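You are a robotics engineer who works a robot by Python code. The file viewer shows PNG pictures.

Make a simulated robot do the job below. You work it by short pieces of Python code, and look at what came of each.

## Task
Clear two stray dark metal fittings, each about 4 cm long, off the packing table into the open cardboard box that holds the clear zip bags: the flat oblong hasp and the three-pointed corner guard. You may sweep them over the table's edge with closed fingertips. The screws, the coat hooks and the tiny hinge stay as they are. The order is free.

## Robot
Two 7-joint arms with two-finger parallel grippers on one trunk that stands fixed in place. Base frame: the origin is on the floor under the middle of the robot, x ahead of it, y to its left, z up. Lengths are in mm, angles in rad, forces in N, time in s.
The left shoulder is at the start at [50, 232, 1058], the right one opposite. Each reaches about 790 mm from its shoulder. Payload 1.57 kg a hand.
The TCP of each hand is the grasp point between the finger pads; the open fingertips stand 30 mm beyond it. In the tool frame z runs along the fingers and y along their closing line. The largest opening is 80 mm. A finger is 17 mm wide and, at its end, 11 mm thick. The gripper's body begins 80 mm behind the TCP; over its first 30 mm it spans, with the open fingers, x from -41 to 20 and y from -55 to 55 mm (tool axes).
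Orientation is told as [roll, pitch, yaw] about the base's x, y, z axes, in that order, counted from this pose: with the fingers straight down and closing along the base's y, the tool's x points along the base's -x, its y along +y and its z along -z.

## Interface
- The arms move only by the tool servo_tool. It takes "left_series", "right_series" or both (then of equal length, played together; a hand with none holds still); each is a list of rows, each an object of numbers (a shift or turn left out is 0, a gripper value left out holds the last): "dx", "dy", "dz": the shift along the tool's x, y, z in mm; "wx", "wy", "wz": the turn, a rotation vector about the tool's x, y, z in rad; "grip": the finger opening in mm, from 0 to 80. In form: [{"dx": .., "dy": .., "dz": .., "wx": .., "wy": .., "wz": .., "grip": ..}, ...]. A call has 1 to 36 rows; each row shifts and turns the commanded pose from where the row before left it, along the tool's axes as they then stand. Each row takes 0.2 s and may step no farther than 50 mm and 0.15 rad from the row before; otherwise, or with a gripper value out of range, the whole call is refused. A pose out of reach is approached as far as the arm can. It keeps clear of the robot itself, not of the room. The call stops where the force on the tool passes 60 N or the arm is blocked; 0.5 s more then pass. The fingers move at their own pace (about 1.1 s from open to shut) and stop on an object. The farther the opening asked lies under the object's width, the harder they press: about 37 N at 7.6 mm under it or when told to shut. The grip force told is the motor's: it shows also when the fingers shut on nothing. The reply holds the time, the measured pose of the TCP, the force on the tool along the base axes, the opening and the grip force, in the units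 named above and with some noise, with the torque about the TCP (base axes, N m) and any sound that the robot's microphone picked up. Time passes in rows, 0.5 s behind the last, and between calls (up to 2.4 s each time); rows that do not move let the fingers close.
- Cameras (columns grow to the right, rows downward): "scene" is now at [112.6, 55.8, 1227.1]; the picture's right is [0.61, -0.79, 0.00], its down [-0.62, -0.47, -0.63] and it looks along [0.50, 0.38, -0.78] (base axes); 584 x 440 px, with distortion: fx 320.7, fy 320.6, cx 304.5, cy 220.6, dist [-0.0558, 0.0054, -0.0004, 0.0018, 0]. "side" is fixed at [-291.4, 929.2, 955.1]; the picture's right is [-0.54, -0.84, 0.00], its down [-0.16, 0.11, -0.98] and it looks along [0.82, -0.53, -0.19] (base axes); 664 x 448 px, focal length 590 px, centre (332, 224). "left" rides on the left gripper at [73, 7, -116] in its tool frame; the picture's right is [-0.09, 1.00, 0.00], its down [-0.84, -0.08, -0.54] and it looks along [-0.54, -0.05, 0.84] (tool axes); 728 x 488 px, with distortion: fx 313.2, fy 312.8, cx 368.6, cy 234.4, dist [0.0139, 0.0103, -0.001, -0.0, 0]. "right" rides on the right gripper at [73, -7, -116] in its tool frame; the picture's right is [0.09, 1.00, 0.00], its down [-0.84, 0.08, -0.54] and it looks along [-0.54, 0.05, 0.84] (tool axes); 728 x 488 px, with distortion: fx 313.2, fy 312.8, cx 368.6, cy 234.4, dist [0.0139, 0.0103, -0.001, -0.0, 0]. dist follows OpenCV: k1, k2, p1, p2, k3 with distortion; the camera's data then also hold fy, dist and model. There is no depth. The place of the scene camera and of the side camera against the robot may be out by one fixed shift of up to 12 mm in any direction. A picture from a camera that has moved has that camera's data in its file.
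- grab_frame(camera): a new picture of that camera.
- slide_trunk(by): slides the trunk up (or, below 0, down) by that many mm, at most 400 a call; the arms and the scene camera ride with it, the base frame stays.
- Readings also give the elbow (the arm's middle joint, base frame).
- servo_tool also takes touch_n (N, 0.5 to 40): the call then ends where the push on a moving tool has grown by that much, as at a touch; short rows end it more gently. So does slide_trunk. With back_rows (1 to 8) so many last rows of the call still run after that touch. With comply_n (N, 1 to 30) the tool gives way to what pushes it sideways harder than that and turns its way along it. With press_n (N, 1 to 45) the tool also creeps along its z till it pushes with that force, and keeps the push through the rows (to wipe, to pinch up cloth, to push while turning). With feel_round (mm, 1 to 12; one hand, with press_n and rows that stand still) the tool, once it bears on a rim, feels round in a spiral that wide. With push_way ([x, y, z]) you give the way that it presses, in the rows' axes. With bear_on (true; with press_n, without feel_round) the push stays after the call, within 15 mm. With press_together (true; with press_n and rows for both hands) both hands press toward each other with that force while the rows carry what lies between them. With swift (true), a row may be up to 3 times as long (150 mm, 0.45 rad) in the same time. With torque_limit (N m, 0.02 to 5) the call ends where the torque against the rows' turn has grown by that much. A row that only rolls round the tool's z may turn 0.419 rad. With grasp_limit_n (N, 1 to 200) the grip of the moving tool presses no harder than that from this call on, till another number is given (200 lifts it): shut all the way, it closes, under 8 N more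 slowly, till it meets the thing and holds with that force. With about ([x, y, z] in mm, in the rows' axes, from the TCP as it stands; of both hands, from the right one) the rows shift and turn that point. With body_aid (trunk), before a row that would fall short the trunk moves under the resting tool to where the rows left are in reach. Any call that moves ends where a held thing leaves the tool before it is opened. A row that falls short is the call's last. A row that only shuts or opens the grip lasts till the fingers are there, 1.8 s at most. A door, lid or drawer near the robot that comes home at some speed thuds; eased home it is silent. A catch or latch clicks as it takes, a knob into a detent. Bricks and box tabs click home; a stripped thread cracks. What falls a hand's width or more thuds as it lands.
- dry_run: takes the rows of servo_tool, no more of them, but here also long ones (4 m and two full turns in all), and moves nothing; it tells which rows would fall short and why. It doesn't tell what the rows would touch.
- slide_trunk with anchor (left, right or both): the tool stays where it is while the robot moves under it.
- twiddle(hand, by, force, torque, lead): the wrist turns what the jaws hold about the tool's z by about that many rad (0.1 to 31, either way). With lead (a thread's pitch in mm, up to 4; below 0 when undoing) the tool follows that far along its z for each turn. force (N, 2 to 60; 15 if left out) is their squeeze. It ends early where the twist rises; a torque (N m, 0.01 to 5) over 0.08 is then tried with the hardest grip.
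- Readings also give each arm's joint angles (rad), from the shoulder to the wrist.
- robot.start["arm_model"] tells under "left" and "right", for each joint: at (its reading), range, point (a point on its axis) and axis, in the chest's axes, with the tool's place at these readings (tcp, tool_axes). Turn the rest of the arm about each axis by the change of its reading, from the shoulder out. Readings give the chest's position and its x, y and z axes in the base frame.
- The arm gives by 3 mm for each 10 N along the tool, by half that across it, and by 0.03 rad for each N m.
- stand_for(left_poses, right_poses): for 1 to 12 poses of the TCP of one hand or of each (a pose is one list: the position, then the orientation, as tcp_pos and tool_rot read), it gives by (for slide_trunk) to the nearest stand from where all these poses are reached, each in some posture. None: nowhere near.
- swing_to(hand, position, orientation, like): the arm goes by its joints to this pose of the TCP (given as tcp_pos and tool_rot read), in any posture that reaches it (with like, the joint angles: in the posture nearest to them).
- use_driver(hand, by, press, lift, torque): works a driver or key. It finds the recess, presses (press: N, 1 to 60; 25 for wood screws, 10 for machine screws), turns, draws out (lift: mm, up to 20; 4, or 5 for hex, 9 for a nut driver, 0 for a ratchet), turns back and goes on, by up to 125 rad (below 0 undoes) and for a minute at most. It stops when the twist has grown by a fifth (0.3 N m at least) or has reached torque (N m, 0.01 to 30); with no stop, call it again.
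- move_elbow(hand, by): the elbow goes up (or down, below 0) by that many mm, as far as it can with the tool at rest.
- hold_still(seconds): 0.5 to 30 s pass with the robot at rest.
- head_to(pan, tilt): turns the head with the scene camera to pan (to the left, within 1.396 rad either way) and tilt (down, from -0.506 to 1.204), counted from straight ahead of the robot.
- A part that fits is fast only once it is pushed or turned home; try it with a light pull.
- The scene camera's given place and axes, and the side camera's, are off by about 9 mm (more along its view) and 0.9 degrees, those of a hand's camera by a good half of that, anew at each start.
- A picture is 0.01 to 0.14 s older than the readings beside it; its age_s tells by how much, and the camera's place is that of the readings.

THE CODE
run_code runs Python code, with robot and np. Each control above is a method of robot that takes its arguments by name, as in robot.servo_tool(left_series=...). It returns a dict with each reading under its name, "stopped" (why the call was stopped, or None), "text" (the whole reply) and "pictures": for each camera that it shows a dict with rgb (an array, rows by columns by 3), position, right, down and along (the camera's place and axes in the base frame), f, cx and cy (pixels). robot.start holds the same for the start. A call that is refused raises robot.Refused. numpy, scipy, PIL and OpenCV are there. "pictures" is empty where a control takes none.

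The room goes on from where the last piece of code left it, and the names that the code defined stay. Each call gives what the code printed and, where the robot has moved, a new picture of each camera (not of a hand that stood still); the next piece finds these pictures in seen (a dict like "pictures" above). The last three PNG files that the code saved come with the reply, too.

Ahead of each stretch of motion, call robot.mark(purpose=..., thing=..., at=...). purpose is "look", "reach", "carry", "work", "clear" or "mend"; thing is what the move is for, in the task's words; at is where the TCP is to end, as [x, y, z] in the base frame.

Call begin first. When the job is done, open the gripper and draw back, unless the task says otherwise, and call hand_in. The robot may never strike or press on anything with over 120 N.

Request:
begin()

```text
The code runs in /workdir/runs/start0.
t: 0.0
left_tcp_pos: [265.3, 347.8, 1010.9]
left_tool_rot: [0.0, 0.001, 0.0]
left_force: [0.6, -0.1, -0.7]
left_moment: [-0.02, 0.0, -0.01]
left_opening: 80.1
left_finger_force: 0.0
left_joint angles: [0.335, 1.953, 0.127, 2.218, 2.152, -1.707, 0.648]
left_elbow: [33.5, 504.0, 1173.5]
right_tcp_pos: [407.8, 43.5, 1025.7]
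right_tool_rot: [0.001, -0.001, -0.002]
right_force: [0.0, 1.0, 0.8]
right_moment: [0.02, -0.01, 0.0]
right_opening: 79.8
right_finger_force: 0.1
right_joint angles: [1.836, 0.01, -1.302, 1.302, -1.375, 1.895, -1.78]
right_elbow: [332.3, -214.1, 1141.6]
trunk travel left (down, up): [-227.0, 216.0]
chest position: [-0.3, 0.4, 1058.5]
chest axes: [[1.0, 0.0, 0.0], [0.0, 1.0, 0.0], [0.0, 0.0, 1.0]]
head pan, tilt: [0.656, 0.892]
at 0 s; pictures: scene, right, left, side
```

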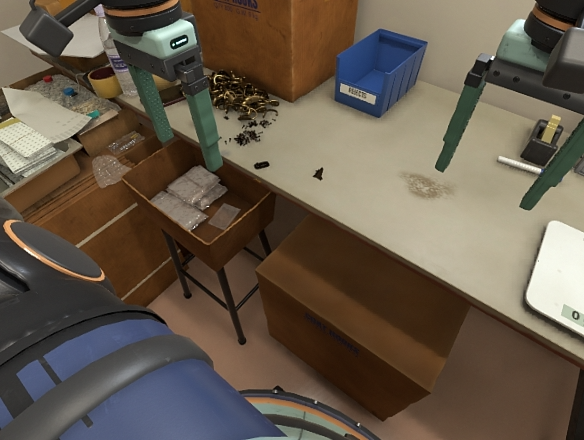

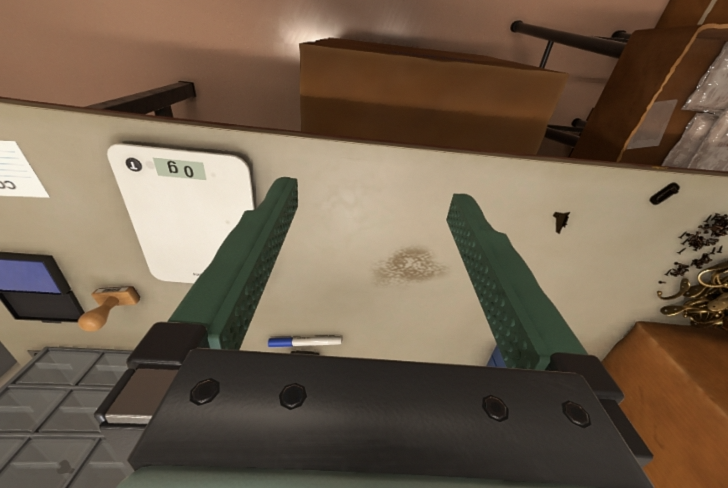

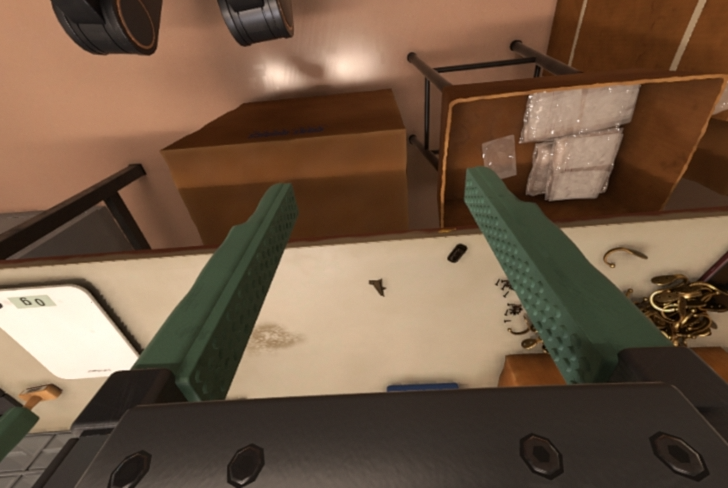

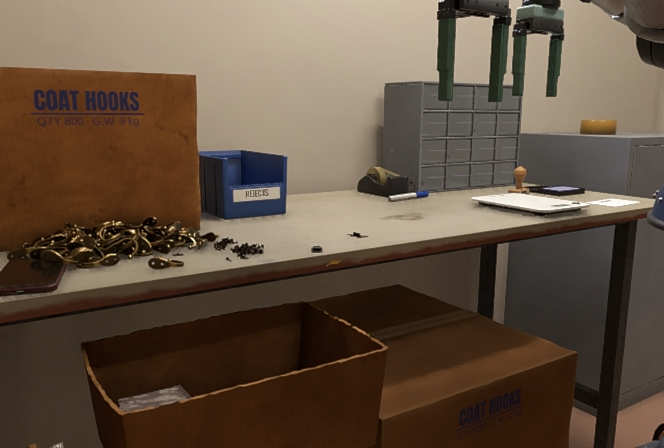

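```python
import cv2
from PIL import Image
S=robot.start
print(S.keys())
P=S['pictures']
for k,v in P.items():
    print(k,{a:(b if a!='rgb' else b.shape) for a,b in v.items()})
def crop(p,x0,y0,x1,y1,s,name):
    im=Image.fromarray(p['rgb'][y0:y1,x0:x1]).resize(((x1-x0)*s,(y1-y0)*s),Image.BICUBIC); im.save(name)
crop(P['scene'],180,80,360,240,6,'a.png')
crop(P['left'],340,190,580,370,5,'b.png')
crop(P['side'],180,190,420,370,5,'c.png')
print(S['arm_model'])
```

```text
dict_keys(['stopped', 'text', 't', 'left_tcp_pos', 'left_tool_rot', 'left_force', 'left_moment', 'left_opening', 'left_finger_force', 'left_joint angles', 'left_elbow', 'right_tcp_pos', 'right_tool_rot', 'right_force', 'right_moment', 'right_opening', 'right_finger_force', 'right_joint angles', 'right_elbow', 'trunk travel left (down, up)', 'chest position', 'chest axes', 'head pan, tilt', 'pictures', 'arm_model'])
scene {'position': array([ 112.6,   55.8, 1227.1]), 'right': array([ 0.6098, -0.7926,  0.    ]), 'down': array([-0.6166, -0.4744, -0.6283]), 'along': array([ 0.498 ,  0.3831, -0.778 ]), 'f': 320.7, 'cx': 304.5, 'cy': 220.6, 'fy': 320.6, 'dist': array([-0.0558,  0.0054, -0.0004,  0.0018,  0.    ]), 'model': 'radial', 'age_s': 0.111, 'rgb': (440, 584, 3)}
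right {'position': array([ 335.8,   37.1, 1141.8]), 'right': array([-9.130e-02,  9.958e-01,  2.000e-04]), 'down': array([0.8364, 0.0766, 0.5427]), 'along': array([ 0.5404,  0.0497, -0.8399]), 'f': 313.2, 'cx': 368.6, 'cy': 234.4, 'fy': 312.8, 'dist': array([ 0.0139,  0.0103, -0.001 , -0.    ,  0.    ]), 'model': 'radial', 'age_s': 0.112, 'rgb': (488, 728, 3)}
left {'position': array([ 191.8,  355.4, 1126.6]), 'right': array([ 9.160e-02,  9.958e-01, -5.000e-04]), 'down': array([ 0.8377, -0.0768,  0.5406]), 'along': array([ 0.5384, -0.0499, -0.8413]), 'f': 313.2, 'cx': 368.6, 'cy': 234.4, 'fy': 312.8, 'dist': array([ 0.0139,  0.0103, -0.001 , -0.    ,  0.    ]), 'model': 'radial', 'age_s': 0.107, 'rgb': (488, 728, 3)}
side {'position': array([-291.4,  929.2,  955.1]), 'right': array([-0.5416, -0.8406,  0.    ]), 'down': array([-0.1632,  0.1051, -0.981 ]), 'along': array([ 0.8247, -0.5313, -0.1941]), 'f': 589.8, 'cx': 332.0, 'cy': 224.0, 'age_s': 0.116, 'rgb': (448, 664, 3)}
{'left': {'at': [0.33441, 1.9525, 0.12793, 2.21849, 2.15182, -1.70728, 0.64804], 'range': [[-1.15192, 2.96706], [-0.40143, 2.56563], [-2.56563, 2.56563], [0.03491, 2.51327], [-2.86234, 2.86234], [-2.00713, 2.00713], [-3.00197, 3.00197]], 'point': [[50.0, 167.7, 0.0], [50.0, 232.1, 0.0], [39.2, 314.1, 31.1], [32.0, 504.5, 112.4], [112.9, 464.2, 135.7], [266.0, 348.3, 162.2], [266.0, 348.3, 107.2]], 'axis': [[0.0, -1.0, 0.0], [0.9446, 0.0, 0.3282], [0.1222, -0.9281, -0.3518], [0.4226, 0.3694, -0.8276], [-0.7899, 0.5978, -0.1365], [-0.6034, -0.7975, -0.0008], [-0.0008, -0.0004, 1.0]], 'slides': [False, False, False, False, False, False, False], 'tcp': [266.1, 348.4, -47.8], 'tool_axes': [[-1.0, -0.0003, -0.0008], [-0.0003, 1.0, 0.0004], [0.0008, 0.0004, -1.0]]}, 'right': {'at': [1.83661, 0.01047, -1.30184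, 1.30289, -1.37532, 1.89595, -1.77989], 'range': [[-1.15192, 2.96706], [-0.40143, 2.56563], [-2.56563, 2.56563], [0.03491, 2.51327], [-2.86234, 2.86234], [-2.00713, 2.00713], [-3.00197, 3.00197]], 'point': [[50.0, -167.7, 0.0], [50.0, -232.1, 0.0], [135.2, -233.0, 23.2], [332.9, -215.9, 82.5], [369.9, -136.6, 115.4], [408.1, 43.0, 177.3], [408.2, 43.0, 122.3]], 'axis': [[0.0, -1.0, 0.0], [0.2627, 0.0, -0.9649], [0.9648, -0.0104, 0.2627], [-0.2559, -0.2658, 0.9295], [0.1974, 0.9268, 0.3194], [-0.978, 0.2086, -0.0007], [0.0007, -0.0002, -1.0]], 'slides': [False, False, False, False, False, False, False], 'tcp': [408.3, 42.9, -32.7], 'tool_axes': [[-1.0, 0.001, -0.0007], [0.001, 1.0, -0.0002], [0.0007, -0.0002, -1.0]]}}
at 0 s; pictures: a.png, b.png, c.png
```

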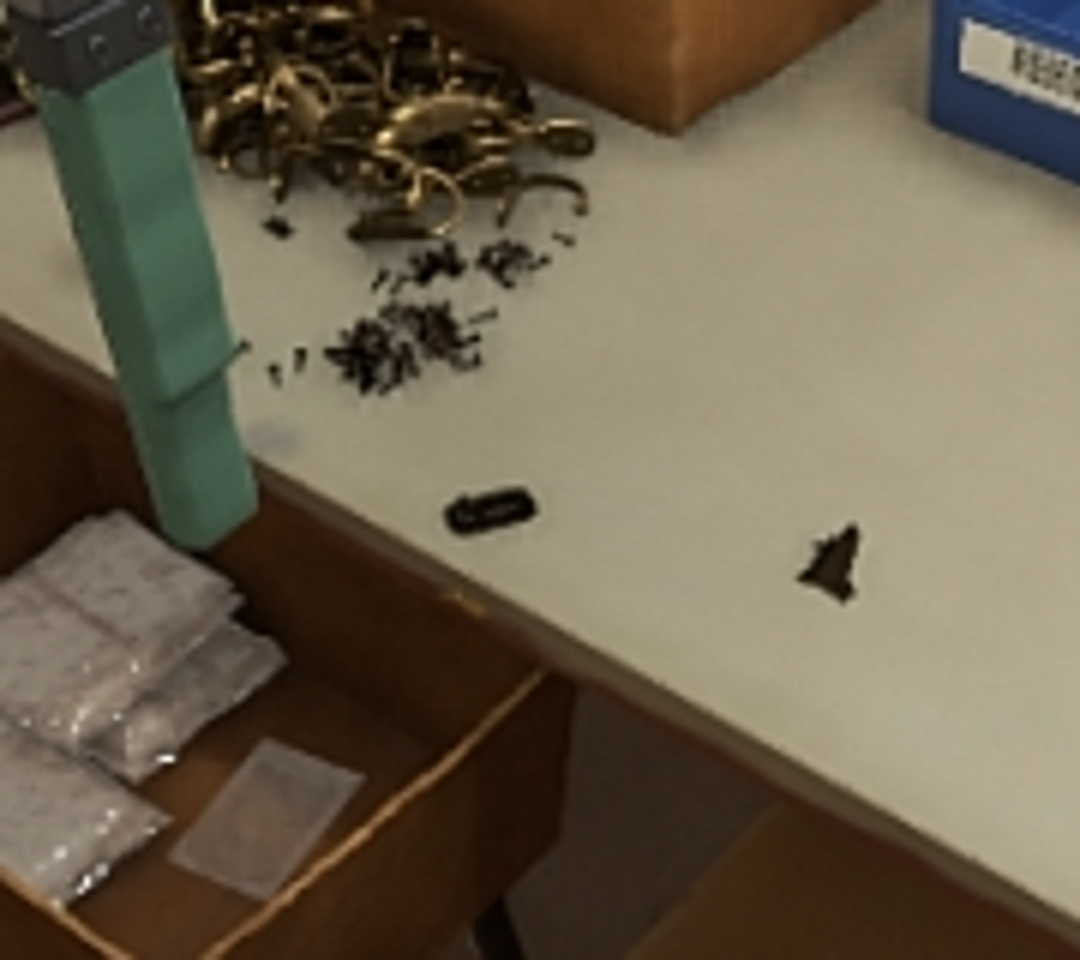

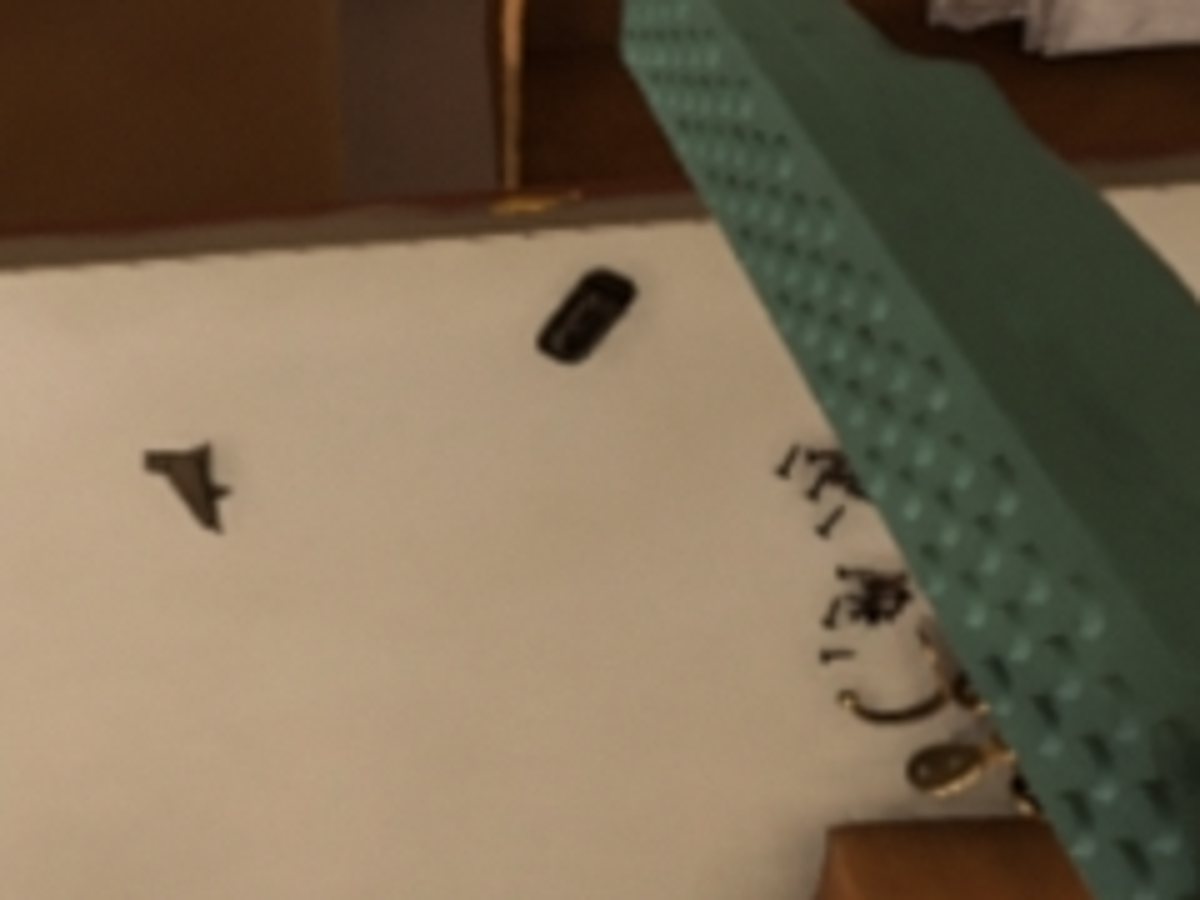

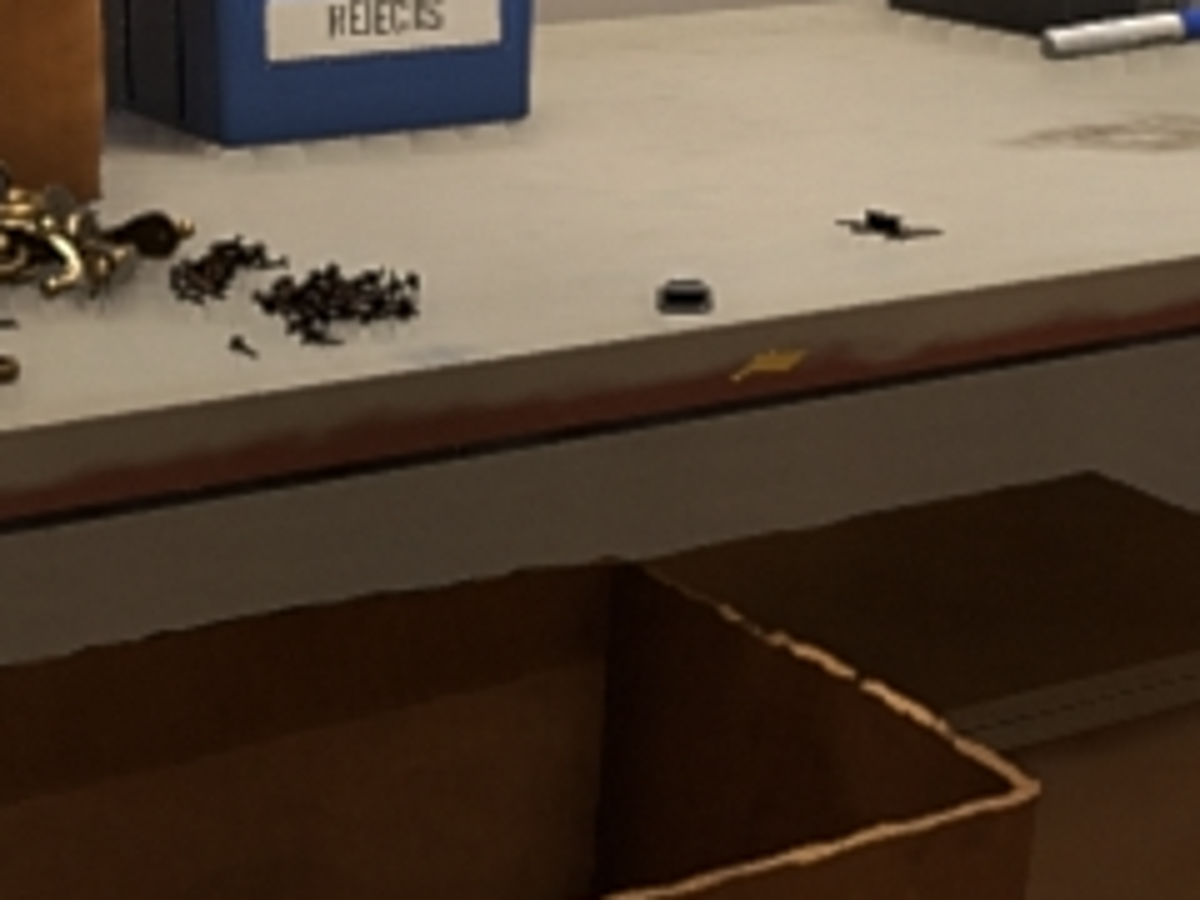

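```python
def ray(p,u,v):
    K=np.array([[p['f'],0,p['cx']],[0,p.get('fy',p['f']),p['cy']],[0,0,1.]])
    d=np.array(p.get('dist',np.zeros(5)),float)
    n=cv2.undistortPoints(np.array([[[u,v]]],float),K,d)[0,0]
    r=n[0]*p['right']+n[1]*p['down']+p['along']
    return np.array(p['position']),r/np.linalg.norm(r)
def proj(p,X):
    X=np.atleast_2d(X)-p['position']
    c=np.stack([X@p['right'],X@p['down'],X@p['along']],1)
    K=np.array([[p['f'],0,p['cx']],[0,p.get('fy',p['f']),p['cy']],[0,0,1.]])
    d=np.array(p.get('dist',np.zeros(5)),float)
    return cv2.projectPoints(c,np.zeros(3),np.zeros(3),K,d)[0][:,0]
def tri(obs):
    A=np.zeros((3,3));b=np.zeros(3);R=[]
    for p,u,v in obs:
        o,r=ray(p,u,v);M=np.eye(3)-np.outer(r,r);A+=M;b+=M@o;R.append((o,M))
    X=np.linalg.solve(A,b)
    return X.round(1),[round(float(np.linalg.norm(M@(X-o))),1) for o,M in R]
def onz(p,u,v,z):
    o,r=ray(p,u,v);return (o+r*(z-o[2])/r[2]).round(1)
sc,le,ri,si=P['scene'],P['left'],P['right'],P['side']
hasp=[(sc,180+491/6-.5,80+511/6-.5),(le,340+586/5-.5,190+315/5-.5),(ri,664,193.5),(si,180+684/5-.5,190+298/5-.5)]
guard=[(sc,180+833/6-.5,80+567/6-.5),(le,340+195/5-.5,190+480/5-.5),(ri,561,221),(si,180+885/5-.5,190+228/5-.5)]
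for o in (hasp,guard):
    print(tri(o),tri(o[:3]),tri(o[1:3]))
crop(ri,528,100,728,340,5,'a.png')
crop(le,400,40,728,260,4,'b.png')
crop(sc,100,120,300,300,6,'c.png')
```

```text
(array([487.1, 463.3, 740. ]), [8.3, 2.4, 3.5, 7.0]) (array([489.1, 465.5, 740.3]), [6.2, 4.6, 3.3]) (array([490.5, 465.5, 734.6]), [2.0, 2.0])
(array([543.3, 343.3, 738.6]), [8.6, 4.2, 2.5, 5.7]) (array([540.5, 341.8, 745. ]), [6.3, 4.3, 4.2]) (array([543. , 340.2, 739.8]), [2.2, 2.2])
at 0 s; pictures: a.png, b.png, c.png
```

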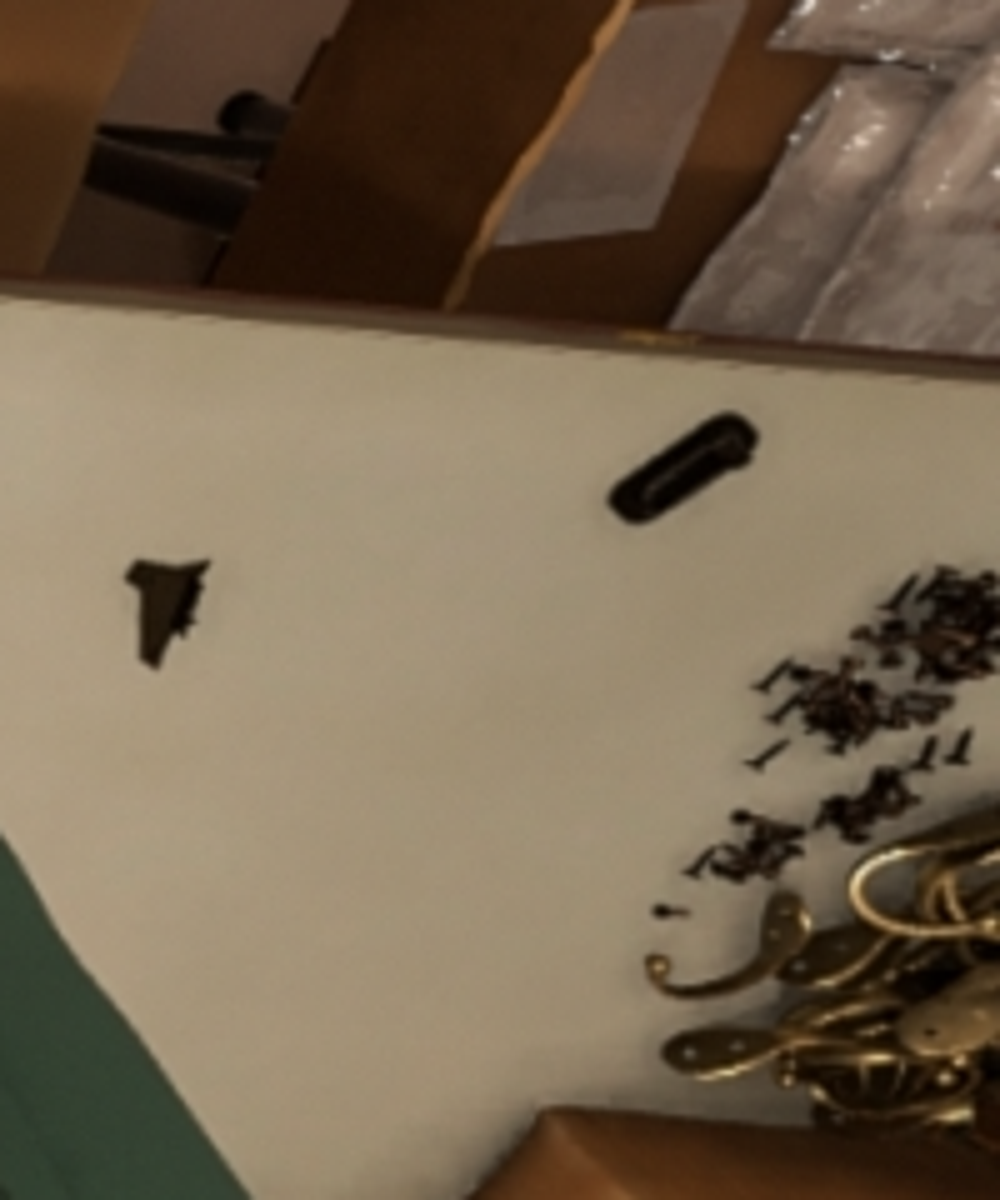

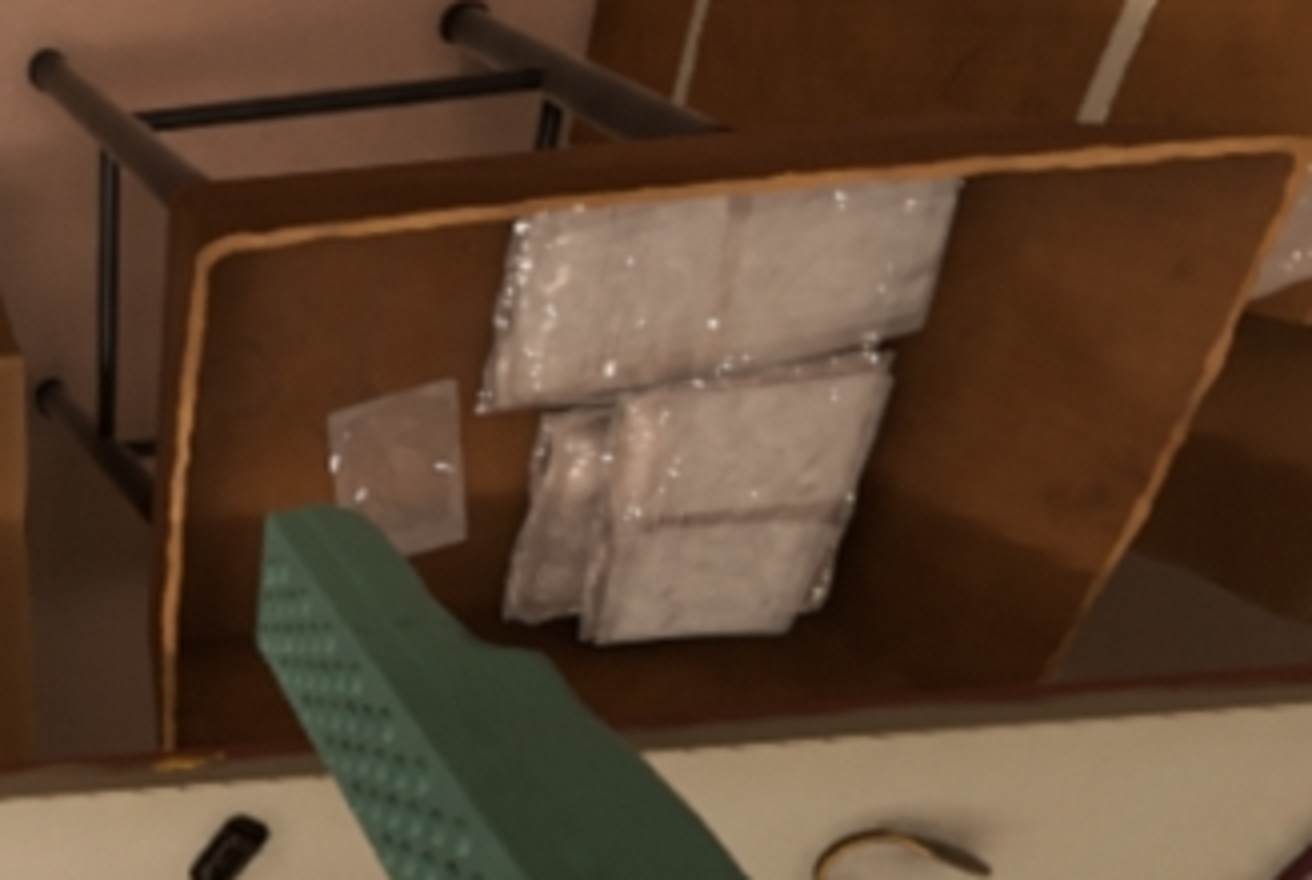

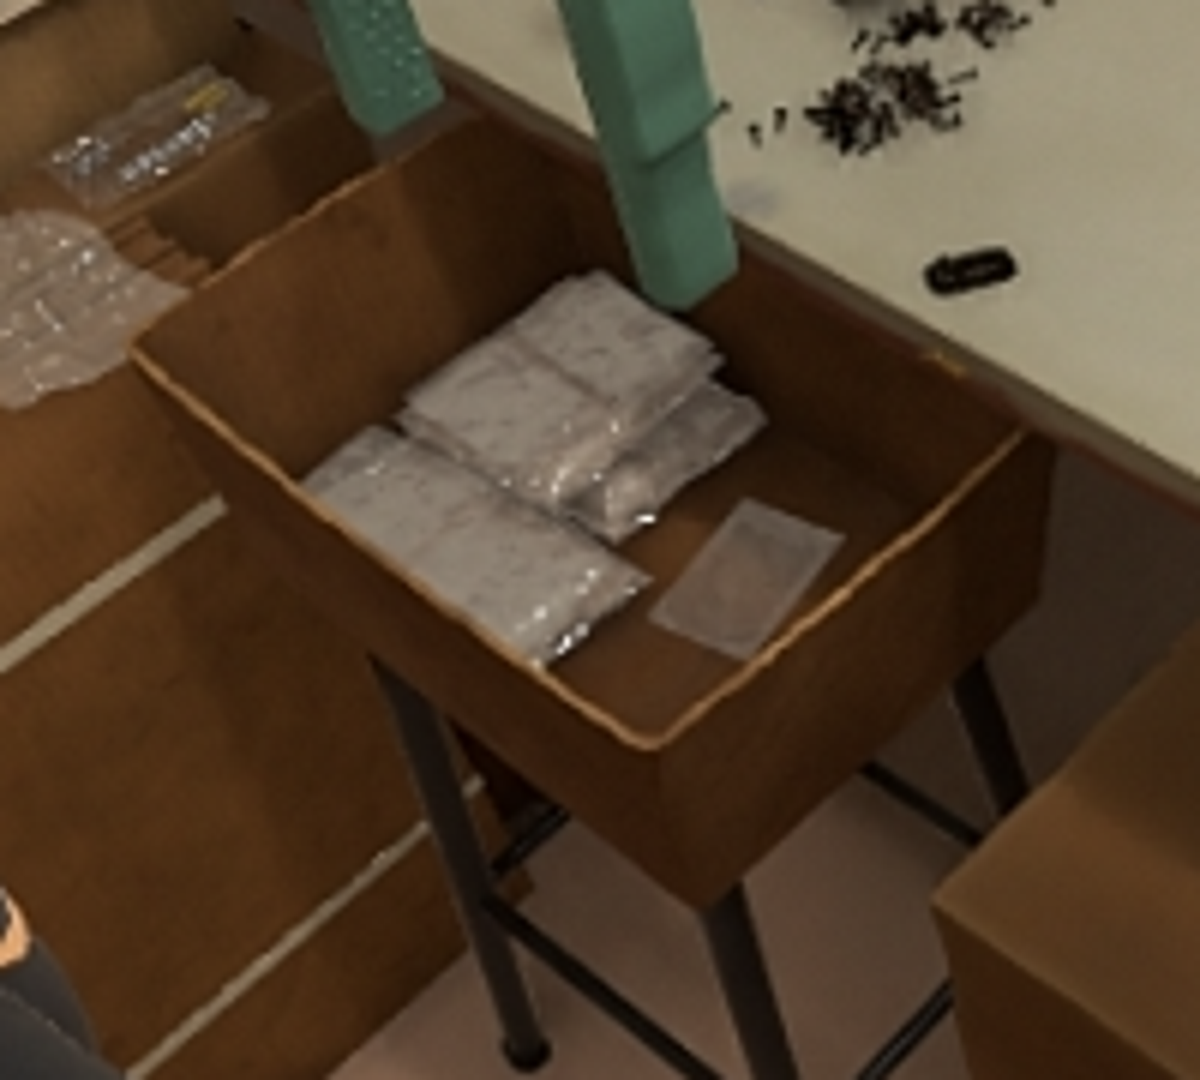

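```python
c1=[(sc,100+655/6-.5,120+745/6-.5),(le,400+207/4-.5,40+252/4-.5),(si,180+1035/5-.5,190+788/5-.5)]
c2=[(sc,100+133/6-.5,120+350/6-.5),(le,400+1303/4-.5,40+145/4-.5),(si,122,413)]
print(tri(c1),tri(c2))
z=tri(c1)[0][2]
print('far corners', onz(si,180+615/5,190+560/5,z), onz(si,82,343,z), onz(sc,100+485/6,120+113/6,z))
print('right wall', onz(le,400+168/4,40+745/4,z),onz(sc,100+1025/6,120+432/6,z), onz(ri,528+450/5,100+305/5,z))
ym=[(sc,180+462/6-.5,80+602/6-.5),(le,340+530/5-.5,190+204/5-.5),(ri,528+660/5-.5,100+338/5-.5),(si,180+770/5-.5,190+362/5-.5)]
print('ym',tri(ym))
bc=[(sc,180+677/6-.5,80+135/6-.5),(le,340+830/5-.5,190+826/5-.5),(ri,528+543/5-.5,100+1108/5-.5),(si,180+102/5-.5,190+200/5-.5)]
print('bc',tri(bc))
for u,v in [(340,243.5),(480,233.5),(720,216),(0,268)]: print(onz(le,u,v,737))
for u,v in [(528,159.5),(727,176),(0,103)]: print(onz(ri,u,v,737))
def top(p,z,x0,x1,y0,y1,s,name=None,grid=50):
    xs=np.arange(x1,x0,-1/s);ys=np.arange(y1,y0,-1/s)
    X,Y=np.meshgrid(xs,ys,indexing='ij')
    pts=np.stack([X.ravel(),Y.ravel(),np.full(X.size,z)],1)-p['position']
    c=np.stack([pts@p['right'],pts@p['down'],pts@p['along']],1)
    x=c[:,0]/c[:,2];y=c[:,1]/c[:,2];k1,k2,p1,p2,k3=p.get('dist',np.zeros(5));r2=x*x+y*y
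    f=1+k1*r2+k2*r2*r2
    u=(x*f+2*p1*x*y+p2*(r2+2*x*x))*p['f']+p['cx'];v=(y*f+p1*(r2+2*y*y)+2*p2*x*y)*p.get('fy',p['f'])+p['cy']
    im=cv2.remap(p['rgb'],u.reshape(X.shape).astype('f4'),v.reshape(X.shape).astype('f4'),cv2.INTER_CUBIC)
    ov=im.copy()
    for gx in range(int(np.ceil(x0/grid))*grid,int(x1),grid):
        r=int((x1-gx)*s);cv2.line(ov,(0,r),(im.shape[1],r),(0,255,255),1);cv2.putText(im,str(gx),(2,r-2),0,.45,(0,0,255),1);cv2.putText(ov,str(gx),(2,r-2),0,.45,(0,0,255),1)
    for gy in range(int(np.ceil(y0/grid))*grid,int(y1),grid):
        r=int((y1-gy)*s);cv2.line(ov,(r,0),(r,im.shape[0]),(0,255,255),1);cv2.putText(im,str(gy),(r+2,12),0,.45,(0,0,255),1);cv2.putText(ov,str(gy),(r+2,12),0,.45,(0,0,255),1)
    im=cv2.addWeighted(im,.75,ov,.25,0)
    if name: Image.fromarray(im).save(name)
    return im
top(le,737,380,760,260,780,2,'a.png');top(sc,737,380,760,260,780,2,'b.png');top(ri,737,380,760,260,780,2,'c.png');
```

```text
(array([294.1, 467.3, 643.3]), [9.5, 6.8, 3.2]) (array([294.5, 812.1, 651.4]), [6.1, 5.7, 5.2])
far corners [507.5 470.8 643.3] [520.9 806.9 643.3] [509.7 829.3 643.3]
right wall [495.8 460.1 643.3] [508.  467.3 643.3] [478.3 457.5 643.3]
ym (array([455.8, 450.2, 724.1]), [8.9, 3.2, 3.6, 6.3])
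bc (array([731.5, 565.8, 743.4]), [10.4, 3.0, 6.3, 10.2])
[453.5 287.9 737. ]
[454.6 495.8 737. ]
[455.9 819.1 737. ]
[ 451.3 -235.9  737. ]
[459.2 260.8 737. ]
[460.8 528.7 737. ]
[ 453.4 -385.9  737. ]
at 0 s; pictures: a.png, b.png, c.png
```

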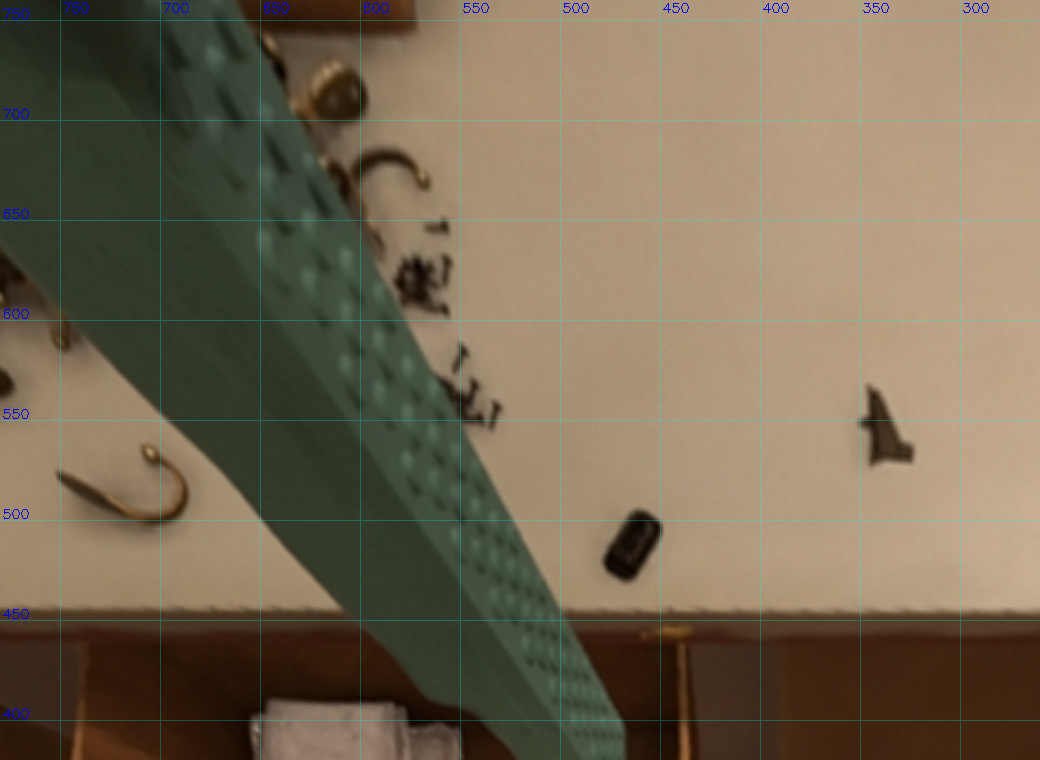

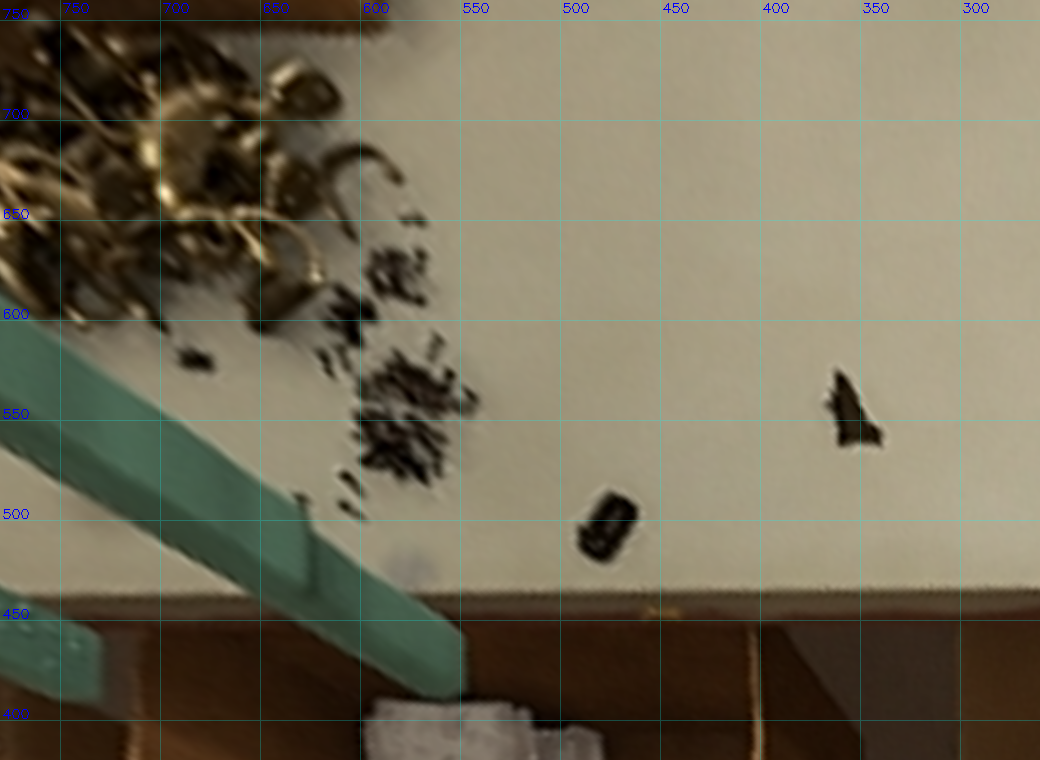

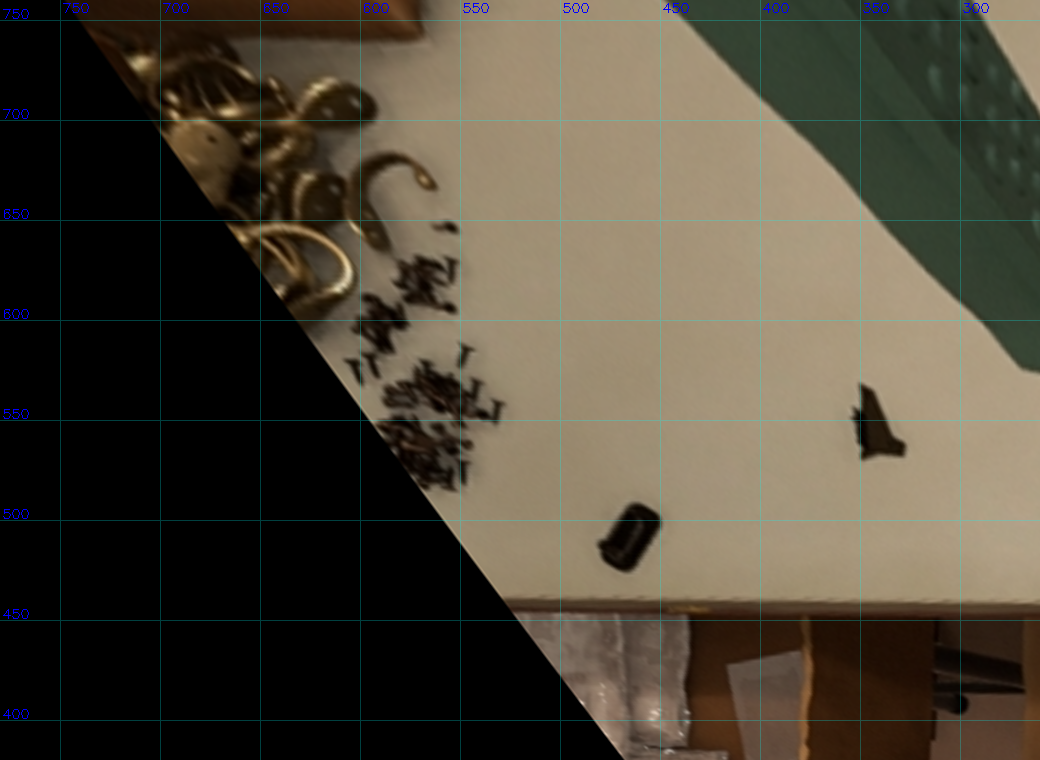

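```python
from scipy.spatial.transform import Rotation as Ro
R0=np.diag([-1.,1,-1])
def RM(rpy): return Ro.from_euler('xyz',rpy).as_matrix()@R0
def rows_from(p,R,poses,grip=None):
    rows=[]
    for q,Q in poses:
        d=R.T@(np.array(q)-p);w=Ro.from_matrix(R.T@Q).as_rotvec()
        r=dict(dx=d[0],dy=d[1],dz=d[2],wx=w[0],wy=w[1],wz=w[2]);r={k:float(v) for k,v in r.items()}
        if grip is not None:r['grip']=grip
        rows.append(r);p=np.array(q);R=Q
    return rows
def line(p,R,q,Q,n,ease=True):
    w=Ro.from_matrix(R.T@Q).as_rotvec();out=[]
    for i in range(1,n+1):
        s=i/n
        if ease:s=.5-.5*np.cos(np.pi*s)
        out.append((p+(np.array(q)-p)*s,R@Ro.from_rotvec(w*s).as_matrix()))
    return out
def cur(r): return np.array(r['left_tcp_pos'],float),RM(r['left_tool_rot'])
def show(r):
    print({k:r[k] for k in r if k.startswith('left') or k in('stopped','t','chest position')})
    for l in r['text'].splitlines():
        if 'sound' in l.lower() or 'hear' in l.lower(): print(l)
p,R=cur(S)
tgt=[513,432,800];Q=RM([0,0,-0.9])
rows=rows_from(p,R,line(p,R,tgt,Q,13),grip=0)
test=rows+rows_from(np.array(tgt,float),Q,[([513,432,768],Q),([440,525,768],Q),([470,480,800],Q),([555,305,800],RM([0,0,-1.25])),([555,305,768],RM([0,0,-1.25])),([500,450,768],RM([0,0,-1.1])),([440,530,768],Q)])
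print(robot.dry_run(left_series=test)['text'])
```

```text
left hand would fall short: row 17, 18, 19 (row 17: joint 1, 2 at its end (1 is at the shoulder); short by 38.0 mm and 0.07 rad; another posture of the arm reaches the last pose; with body_aid the robot looks for a place from which the rows are in reach)
at 0 s; pictures: scene, side
```

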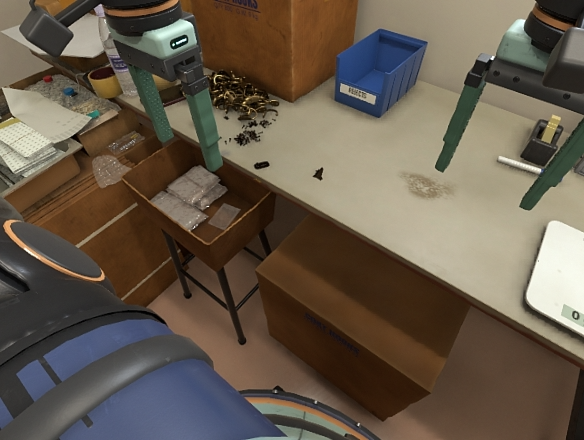

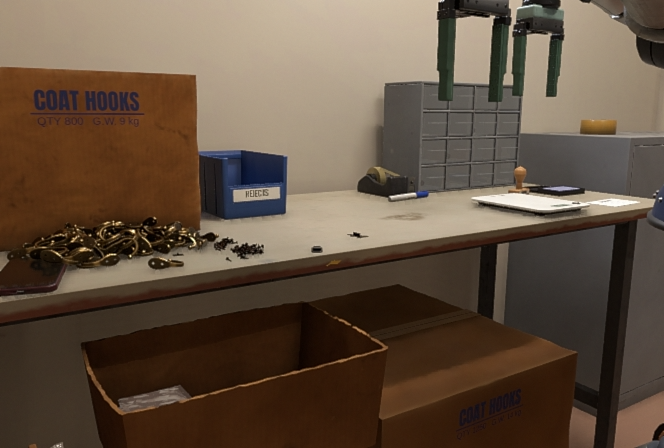

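```python
from scipy.optimize import least_squares
AM=S['arm_model']['left'];at=np.array(AM['at']);rg=np.array(AM['range']);pt=np.array(AM['point']);ax=np.array(AM['axis'])
def fk(q,ch=np.array([0,0,1058.5])):
    Rr=np.eye(3);t=np.zeros(3);js=[]
    for i in range(7):
        js.append(Rr@pt[i]+t+ch)
        Ri=Ro.from_rotvec(ax[i]/np.linalg.norm(ax[i])*(q[i]-at[i])).as_matrix()
        t=t+Rr@(pt[i]-Ri@pt[i]);Rr=Rr@Ri
    return Rr@np.array(AM['tcp'])+t+ch,Rr@np.array(AM['tool_axes']).T,js
def ik(pos,Q,q0,ch=np.array([0,0,1058.5]),w=1.):
    def f(q):
        a,b,_=fk(q,ch);return np.r_[a-pos,300*Ro.from_matrix(b.T@Q).as_rotvec(),w*(q-q0)]
    s=least_squares(f,np.clip(q0,rg[:,0]+1e-3,rg[:,1]-1e-3),bounds=(rg[:,0],rg[:,1]));return s.x,np.linalg.norm(s.fun[:6])
np.set_printoptions(precision=2,suppress=True,linewidth=150)
for pos,yaw in [([513,432,800],-.9),([555,305,768],-1.25),([440,530,768],-.9)]:
    print(pos)
    for q0 in [at,[1.2,.9,-.8,1.4,1.5,-1.5,1],[1.5,.8,-1.3,1.4,1.6,-1.7,1],[1.0,.7,-.6,1.4,2.1,-1.7,1],[-1,2.2,1.5,1.4,2,-1.5,1]]:
        q,e=ik(np.array(pos),RM([0,0,yaw]),np.array(q0,float));print('  ',q,round(e,2),fk(q)[2][3])
```

```text
[513, 432, 800]
   [ 1.05  0.87 -0.81  1.16  1.13 -1.74 -0.78] 0.03 [230.49 448.54 970.54]
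   [ 1.2   0.94 -1.11  1.16  1.31 -1.63 -0.74] 0.01 [228.82 459.34 998.94]
   [ 1.38  0.97 -1.42  1.16  1.48 -1.52 -0.72] 0.01 [ 229.6   464.23 1026.56]
   [ 1.18  0.93 -1.08  1.16  1.29 -1.64 -0.74] 0.01 [228.87 458.48 995.91]
   [-1.15  2.36  0.55  1.16  2.19 -1.09 -0.83] 0.04 [ 253.97  432.97 1130.65]
[555, 305, 768]
   [-1.15  2.57  0.54  1.33  2.21 -0.91 -0.89] 34.0 [ 287.78  383.92 1145.51]
   [ 1.24  0.65 -1.23  1.09  1.28 -1.57 -0.86] 0.01 [284.25 396.01 984.91]
   [ 1.36  0.67 -1.48  1.09  1.44 -1.46 -0.84] 0.01 [ 287.71  400.52 1010.68]
   [ 1.24  0.65 -1.23  1.09  1.28 -1.57 -0.86] 0.01 [284.29 396.09 985.18]
   [-1.15  2.57  0.54  1.33  2.21 -0.91 -0.89] 34.0 [ 287.78  383.92 1145.51]
[440, 530, 768]
   [ 0.76  1.12 -0.62  1.22  1.21 -1.63 -0.97] 0.02 [156.91 492.29 968.9 ]
   [ 0.99  1.21 -1.03  1.22  1.39 -1.5  -0.93] 0.01 [ 156.7   501.42 1001.54]
   [ 1.26  1.24 -1.42  1.22  1.53 -1.4  -0.92] 0.01 [ 159.66  504.37 1026.84]
   [ 0.94  1.19 -0.94  1.22  1.35 -1.53 -0.94] 0.01 [156.36 500.03 994.79]
   [-1.15  2.03  0.6   1.22  1.98 -1.1  -0.98] 0.03 [ 184.67  491.47 1100.35]
at 0 s; pictures: none, as the robot has not moved
```

```python
qg,e=ik(np.array([495,428,860.]),RM([0,0,-.9]),np.array([1.15,.98,-1.05,1.2,1.31,-1.63,-.74]));print(qg,e)
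for s in np.linspace(0,1,11):
    a,b,js=fk(at+(qg-at)*s);print(a,b[:,2],js[3])
```

```text
[ 1.25  1.   -1.03  1.3   1.33 -1.78 -0.68] 0.0010352175153375998
[ 266.1  348.4 1010.7] [ 0.  0. -1.] [  32.   504.5 1170.9]
[ 289.86  371.88 1006.55] [ 0.06 -0.07 -1.  ] [  33.74  514.57 1142.79]
[312.43 394.17 996.64] [ 0.1  -0.12 -0.99] [  40.59  521.67 1115.26]
[334.6  413.26 981.45] [ 0.12 -0.16 -0.98] [  52.33  525.7  1089.33]
[356.94 427.76 962.2 ] [ 0.13 -0.19 -0.97] [  68.54  526.65 1065.92]
[379.71 437.   940.54] [ 0.13 -0.2  -0.97] [  88.63  524.52 1045.87]
[402.86 441.07 918.34] [ 0.11 -0.2  -0.97] [ 111.86  519.35 1029.87]
[426.2  440.76 897.47] [ 0.08 -0.19 -0.98] [ 137.37  511.25 1018.46]
[449.45 437.4  879.73] [ 0.05 -0.15 -0.99] [ 164.22  500.33 1011.99]
[472.41 432.61 866.73] [ 0.02 -0.08 -1.  ] [ 191.45  486.78 1010.63]
[495. 428. 860.] [ 0. -0. -1.] [ 218.06  470.77 1014.34]
at 0 s; pictures: none, as the robot has not moved
```

```python
robot.mark(purpose="reach",thing="flat oblong hasp",at=[495,428,860])
r=robot.swing_to(hand="left",position=[495,428,860],orientation=[0,0,-0.9],like=[float(x) for x in qg]);show(r)
```

```text
{'stopped': None, 't': 2.5, 'left_tcp_pos': [494.8, 428.3, 859.5], 'left_tool_rot': [-0.006, -0.003, -0.9], 'left_force': [-0.4, -0.7, 0.4], 'left_moment': [0.03, 0.01, -0.02], 'left_opening': 80.1, 'left_finger_force': 0.1, 'left_joint angles': [1.22, 0.988, -0.969, 1.288, 1.302, -1.803, -0.689], 'left_elbow': [217.0, 468.3, 1009.9], 'chest position': [1.0, 0.4, 1058.0]}
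at 2 s; pictures: scene, left, side
```

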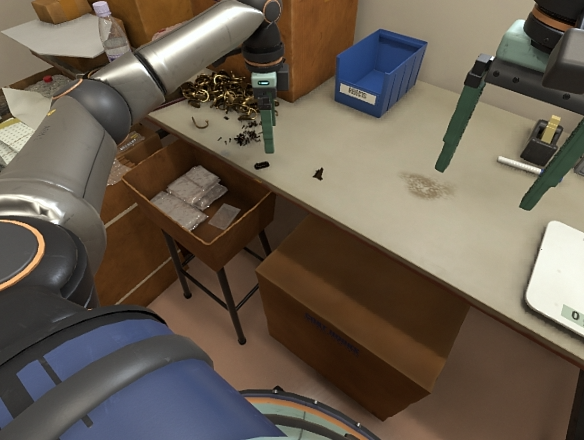

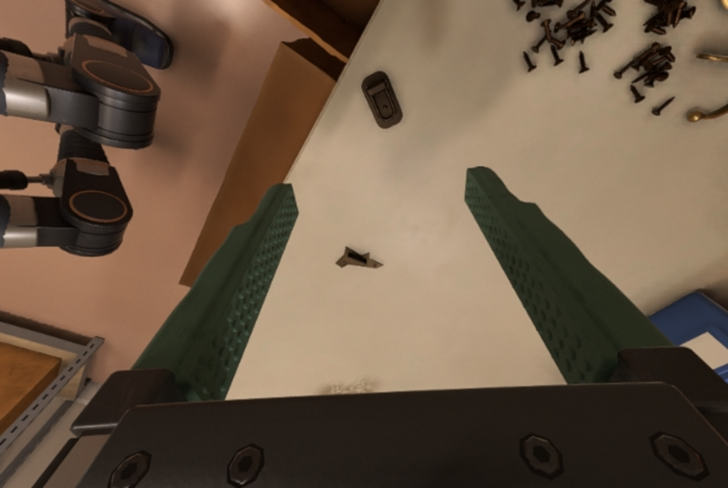

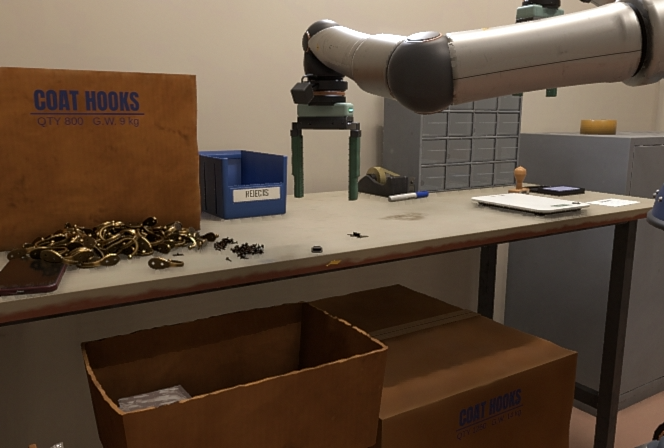

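```python
l2=seen['left']
print(tri([hasp[1],(l2,382,99.5)]),tri([(le,340+218/5-.5,190+532/5-.5),(l2,383,265)]),tri([(le,340+210/5-.5,190+443/5-.5),(l2,346,246.5)]))
crop(l2,300,50,460,290,5,'a.png')
top(l2,738,420,620,290,580,4,'b.png',grid=20);
# finger tips in the picture
p,R=cur(r)
for y in (-40,40):
    print(proj(l2,[p+R@np.array([x,y,30]) for x in (8.5,-8.5)]))
crop(l2,240,140,540,260,4,'c.png')
```

```text
(array([482.5, 460.8, 743.5]), [1.6, 1.6]) (array([563. , 343.9, 745.2]), [3.4, 3.4]) (array([523.1, 343.7, 746.1]), [3.4, 3.4])
[[291.03 189.01]
 [298.17 217.82]]
[[449.31 175.53]
 [447.71 205.8 ]]
at 2 s; pictures: a.png, b.png, c.png
```

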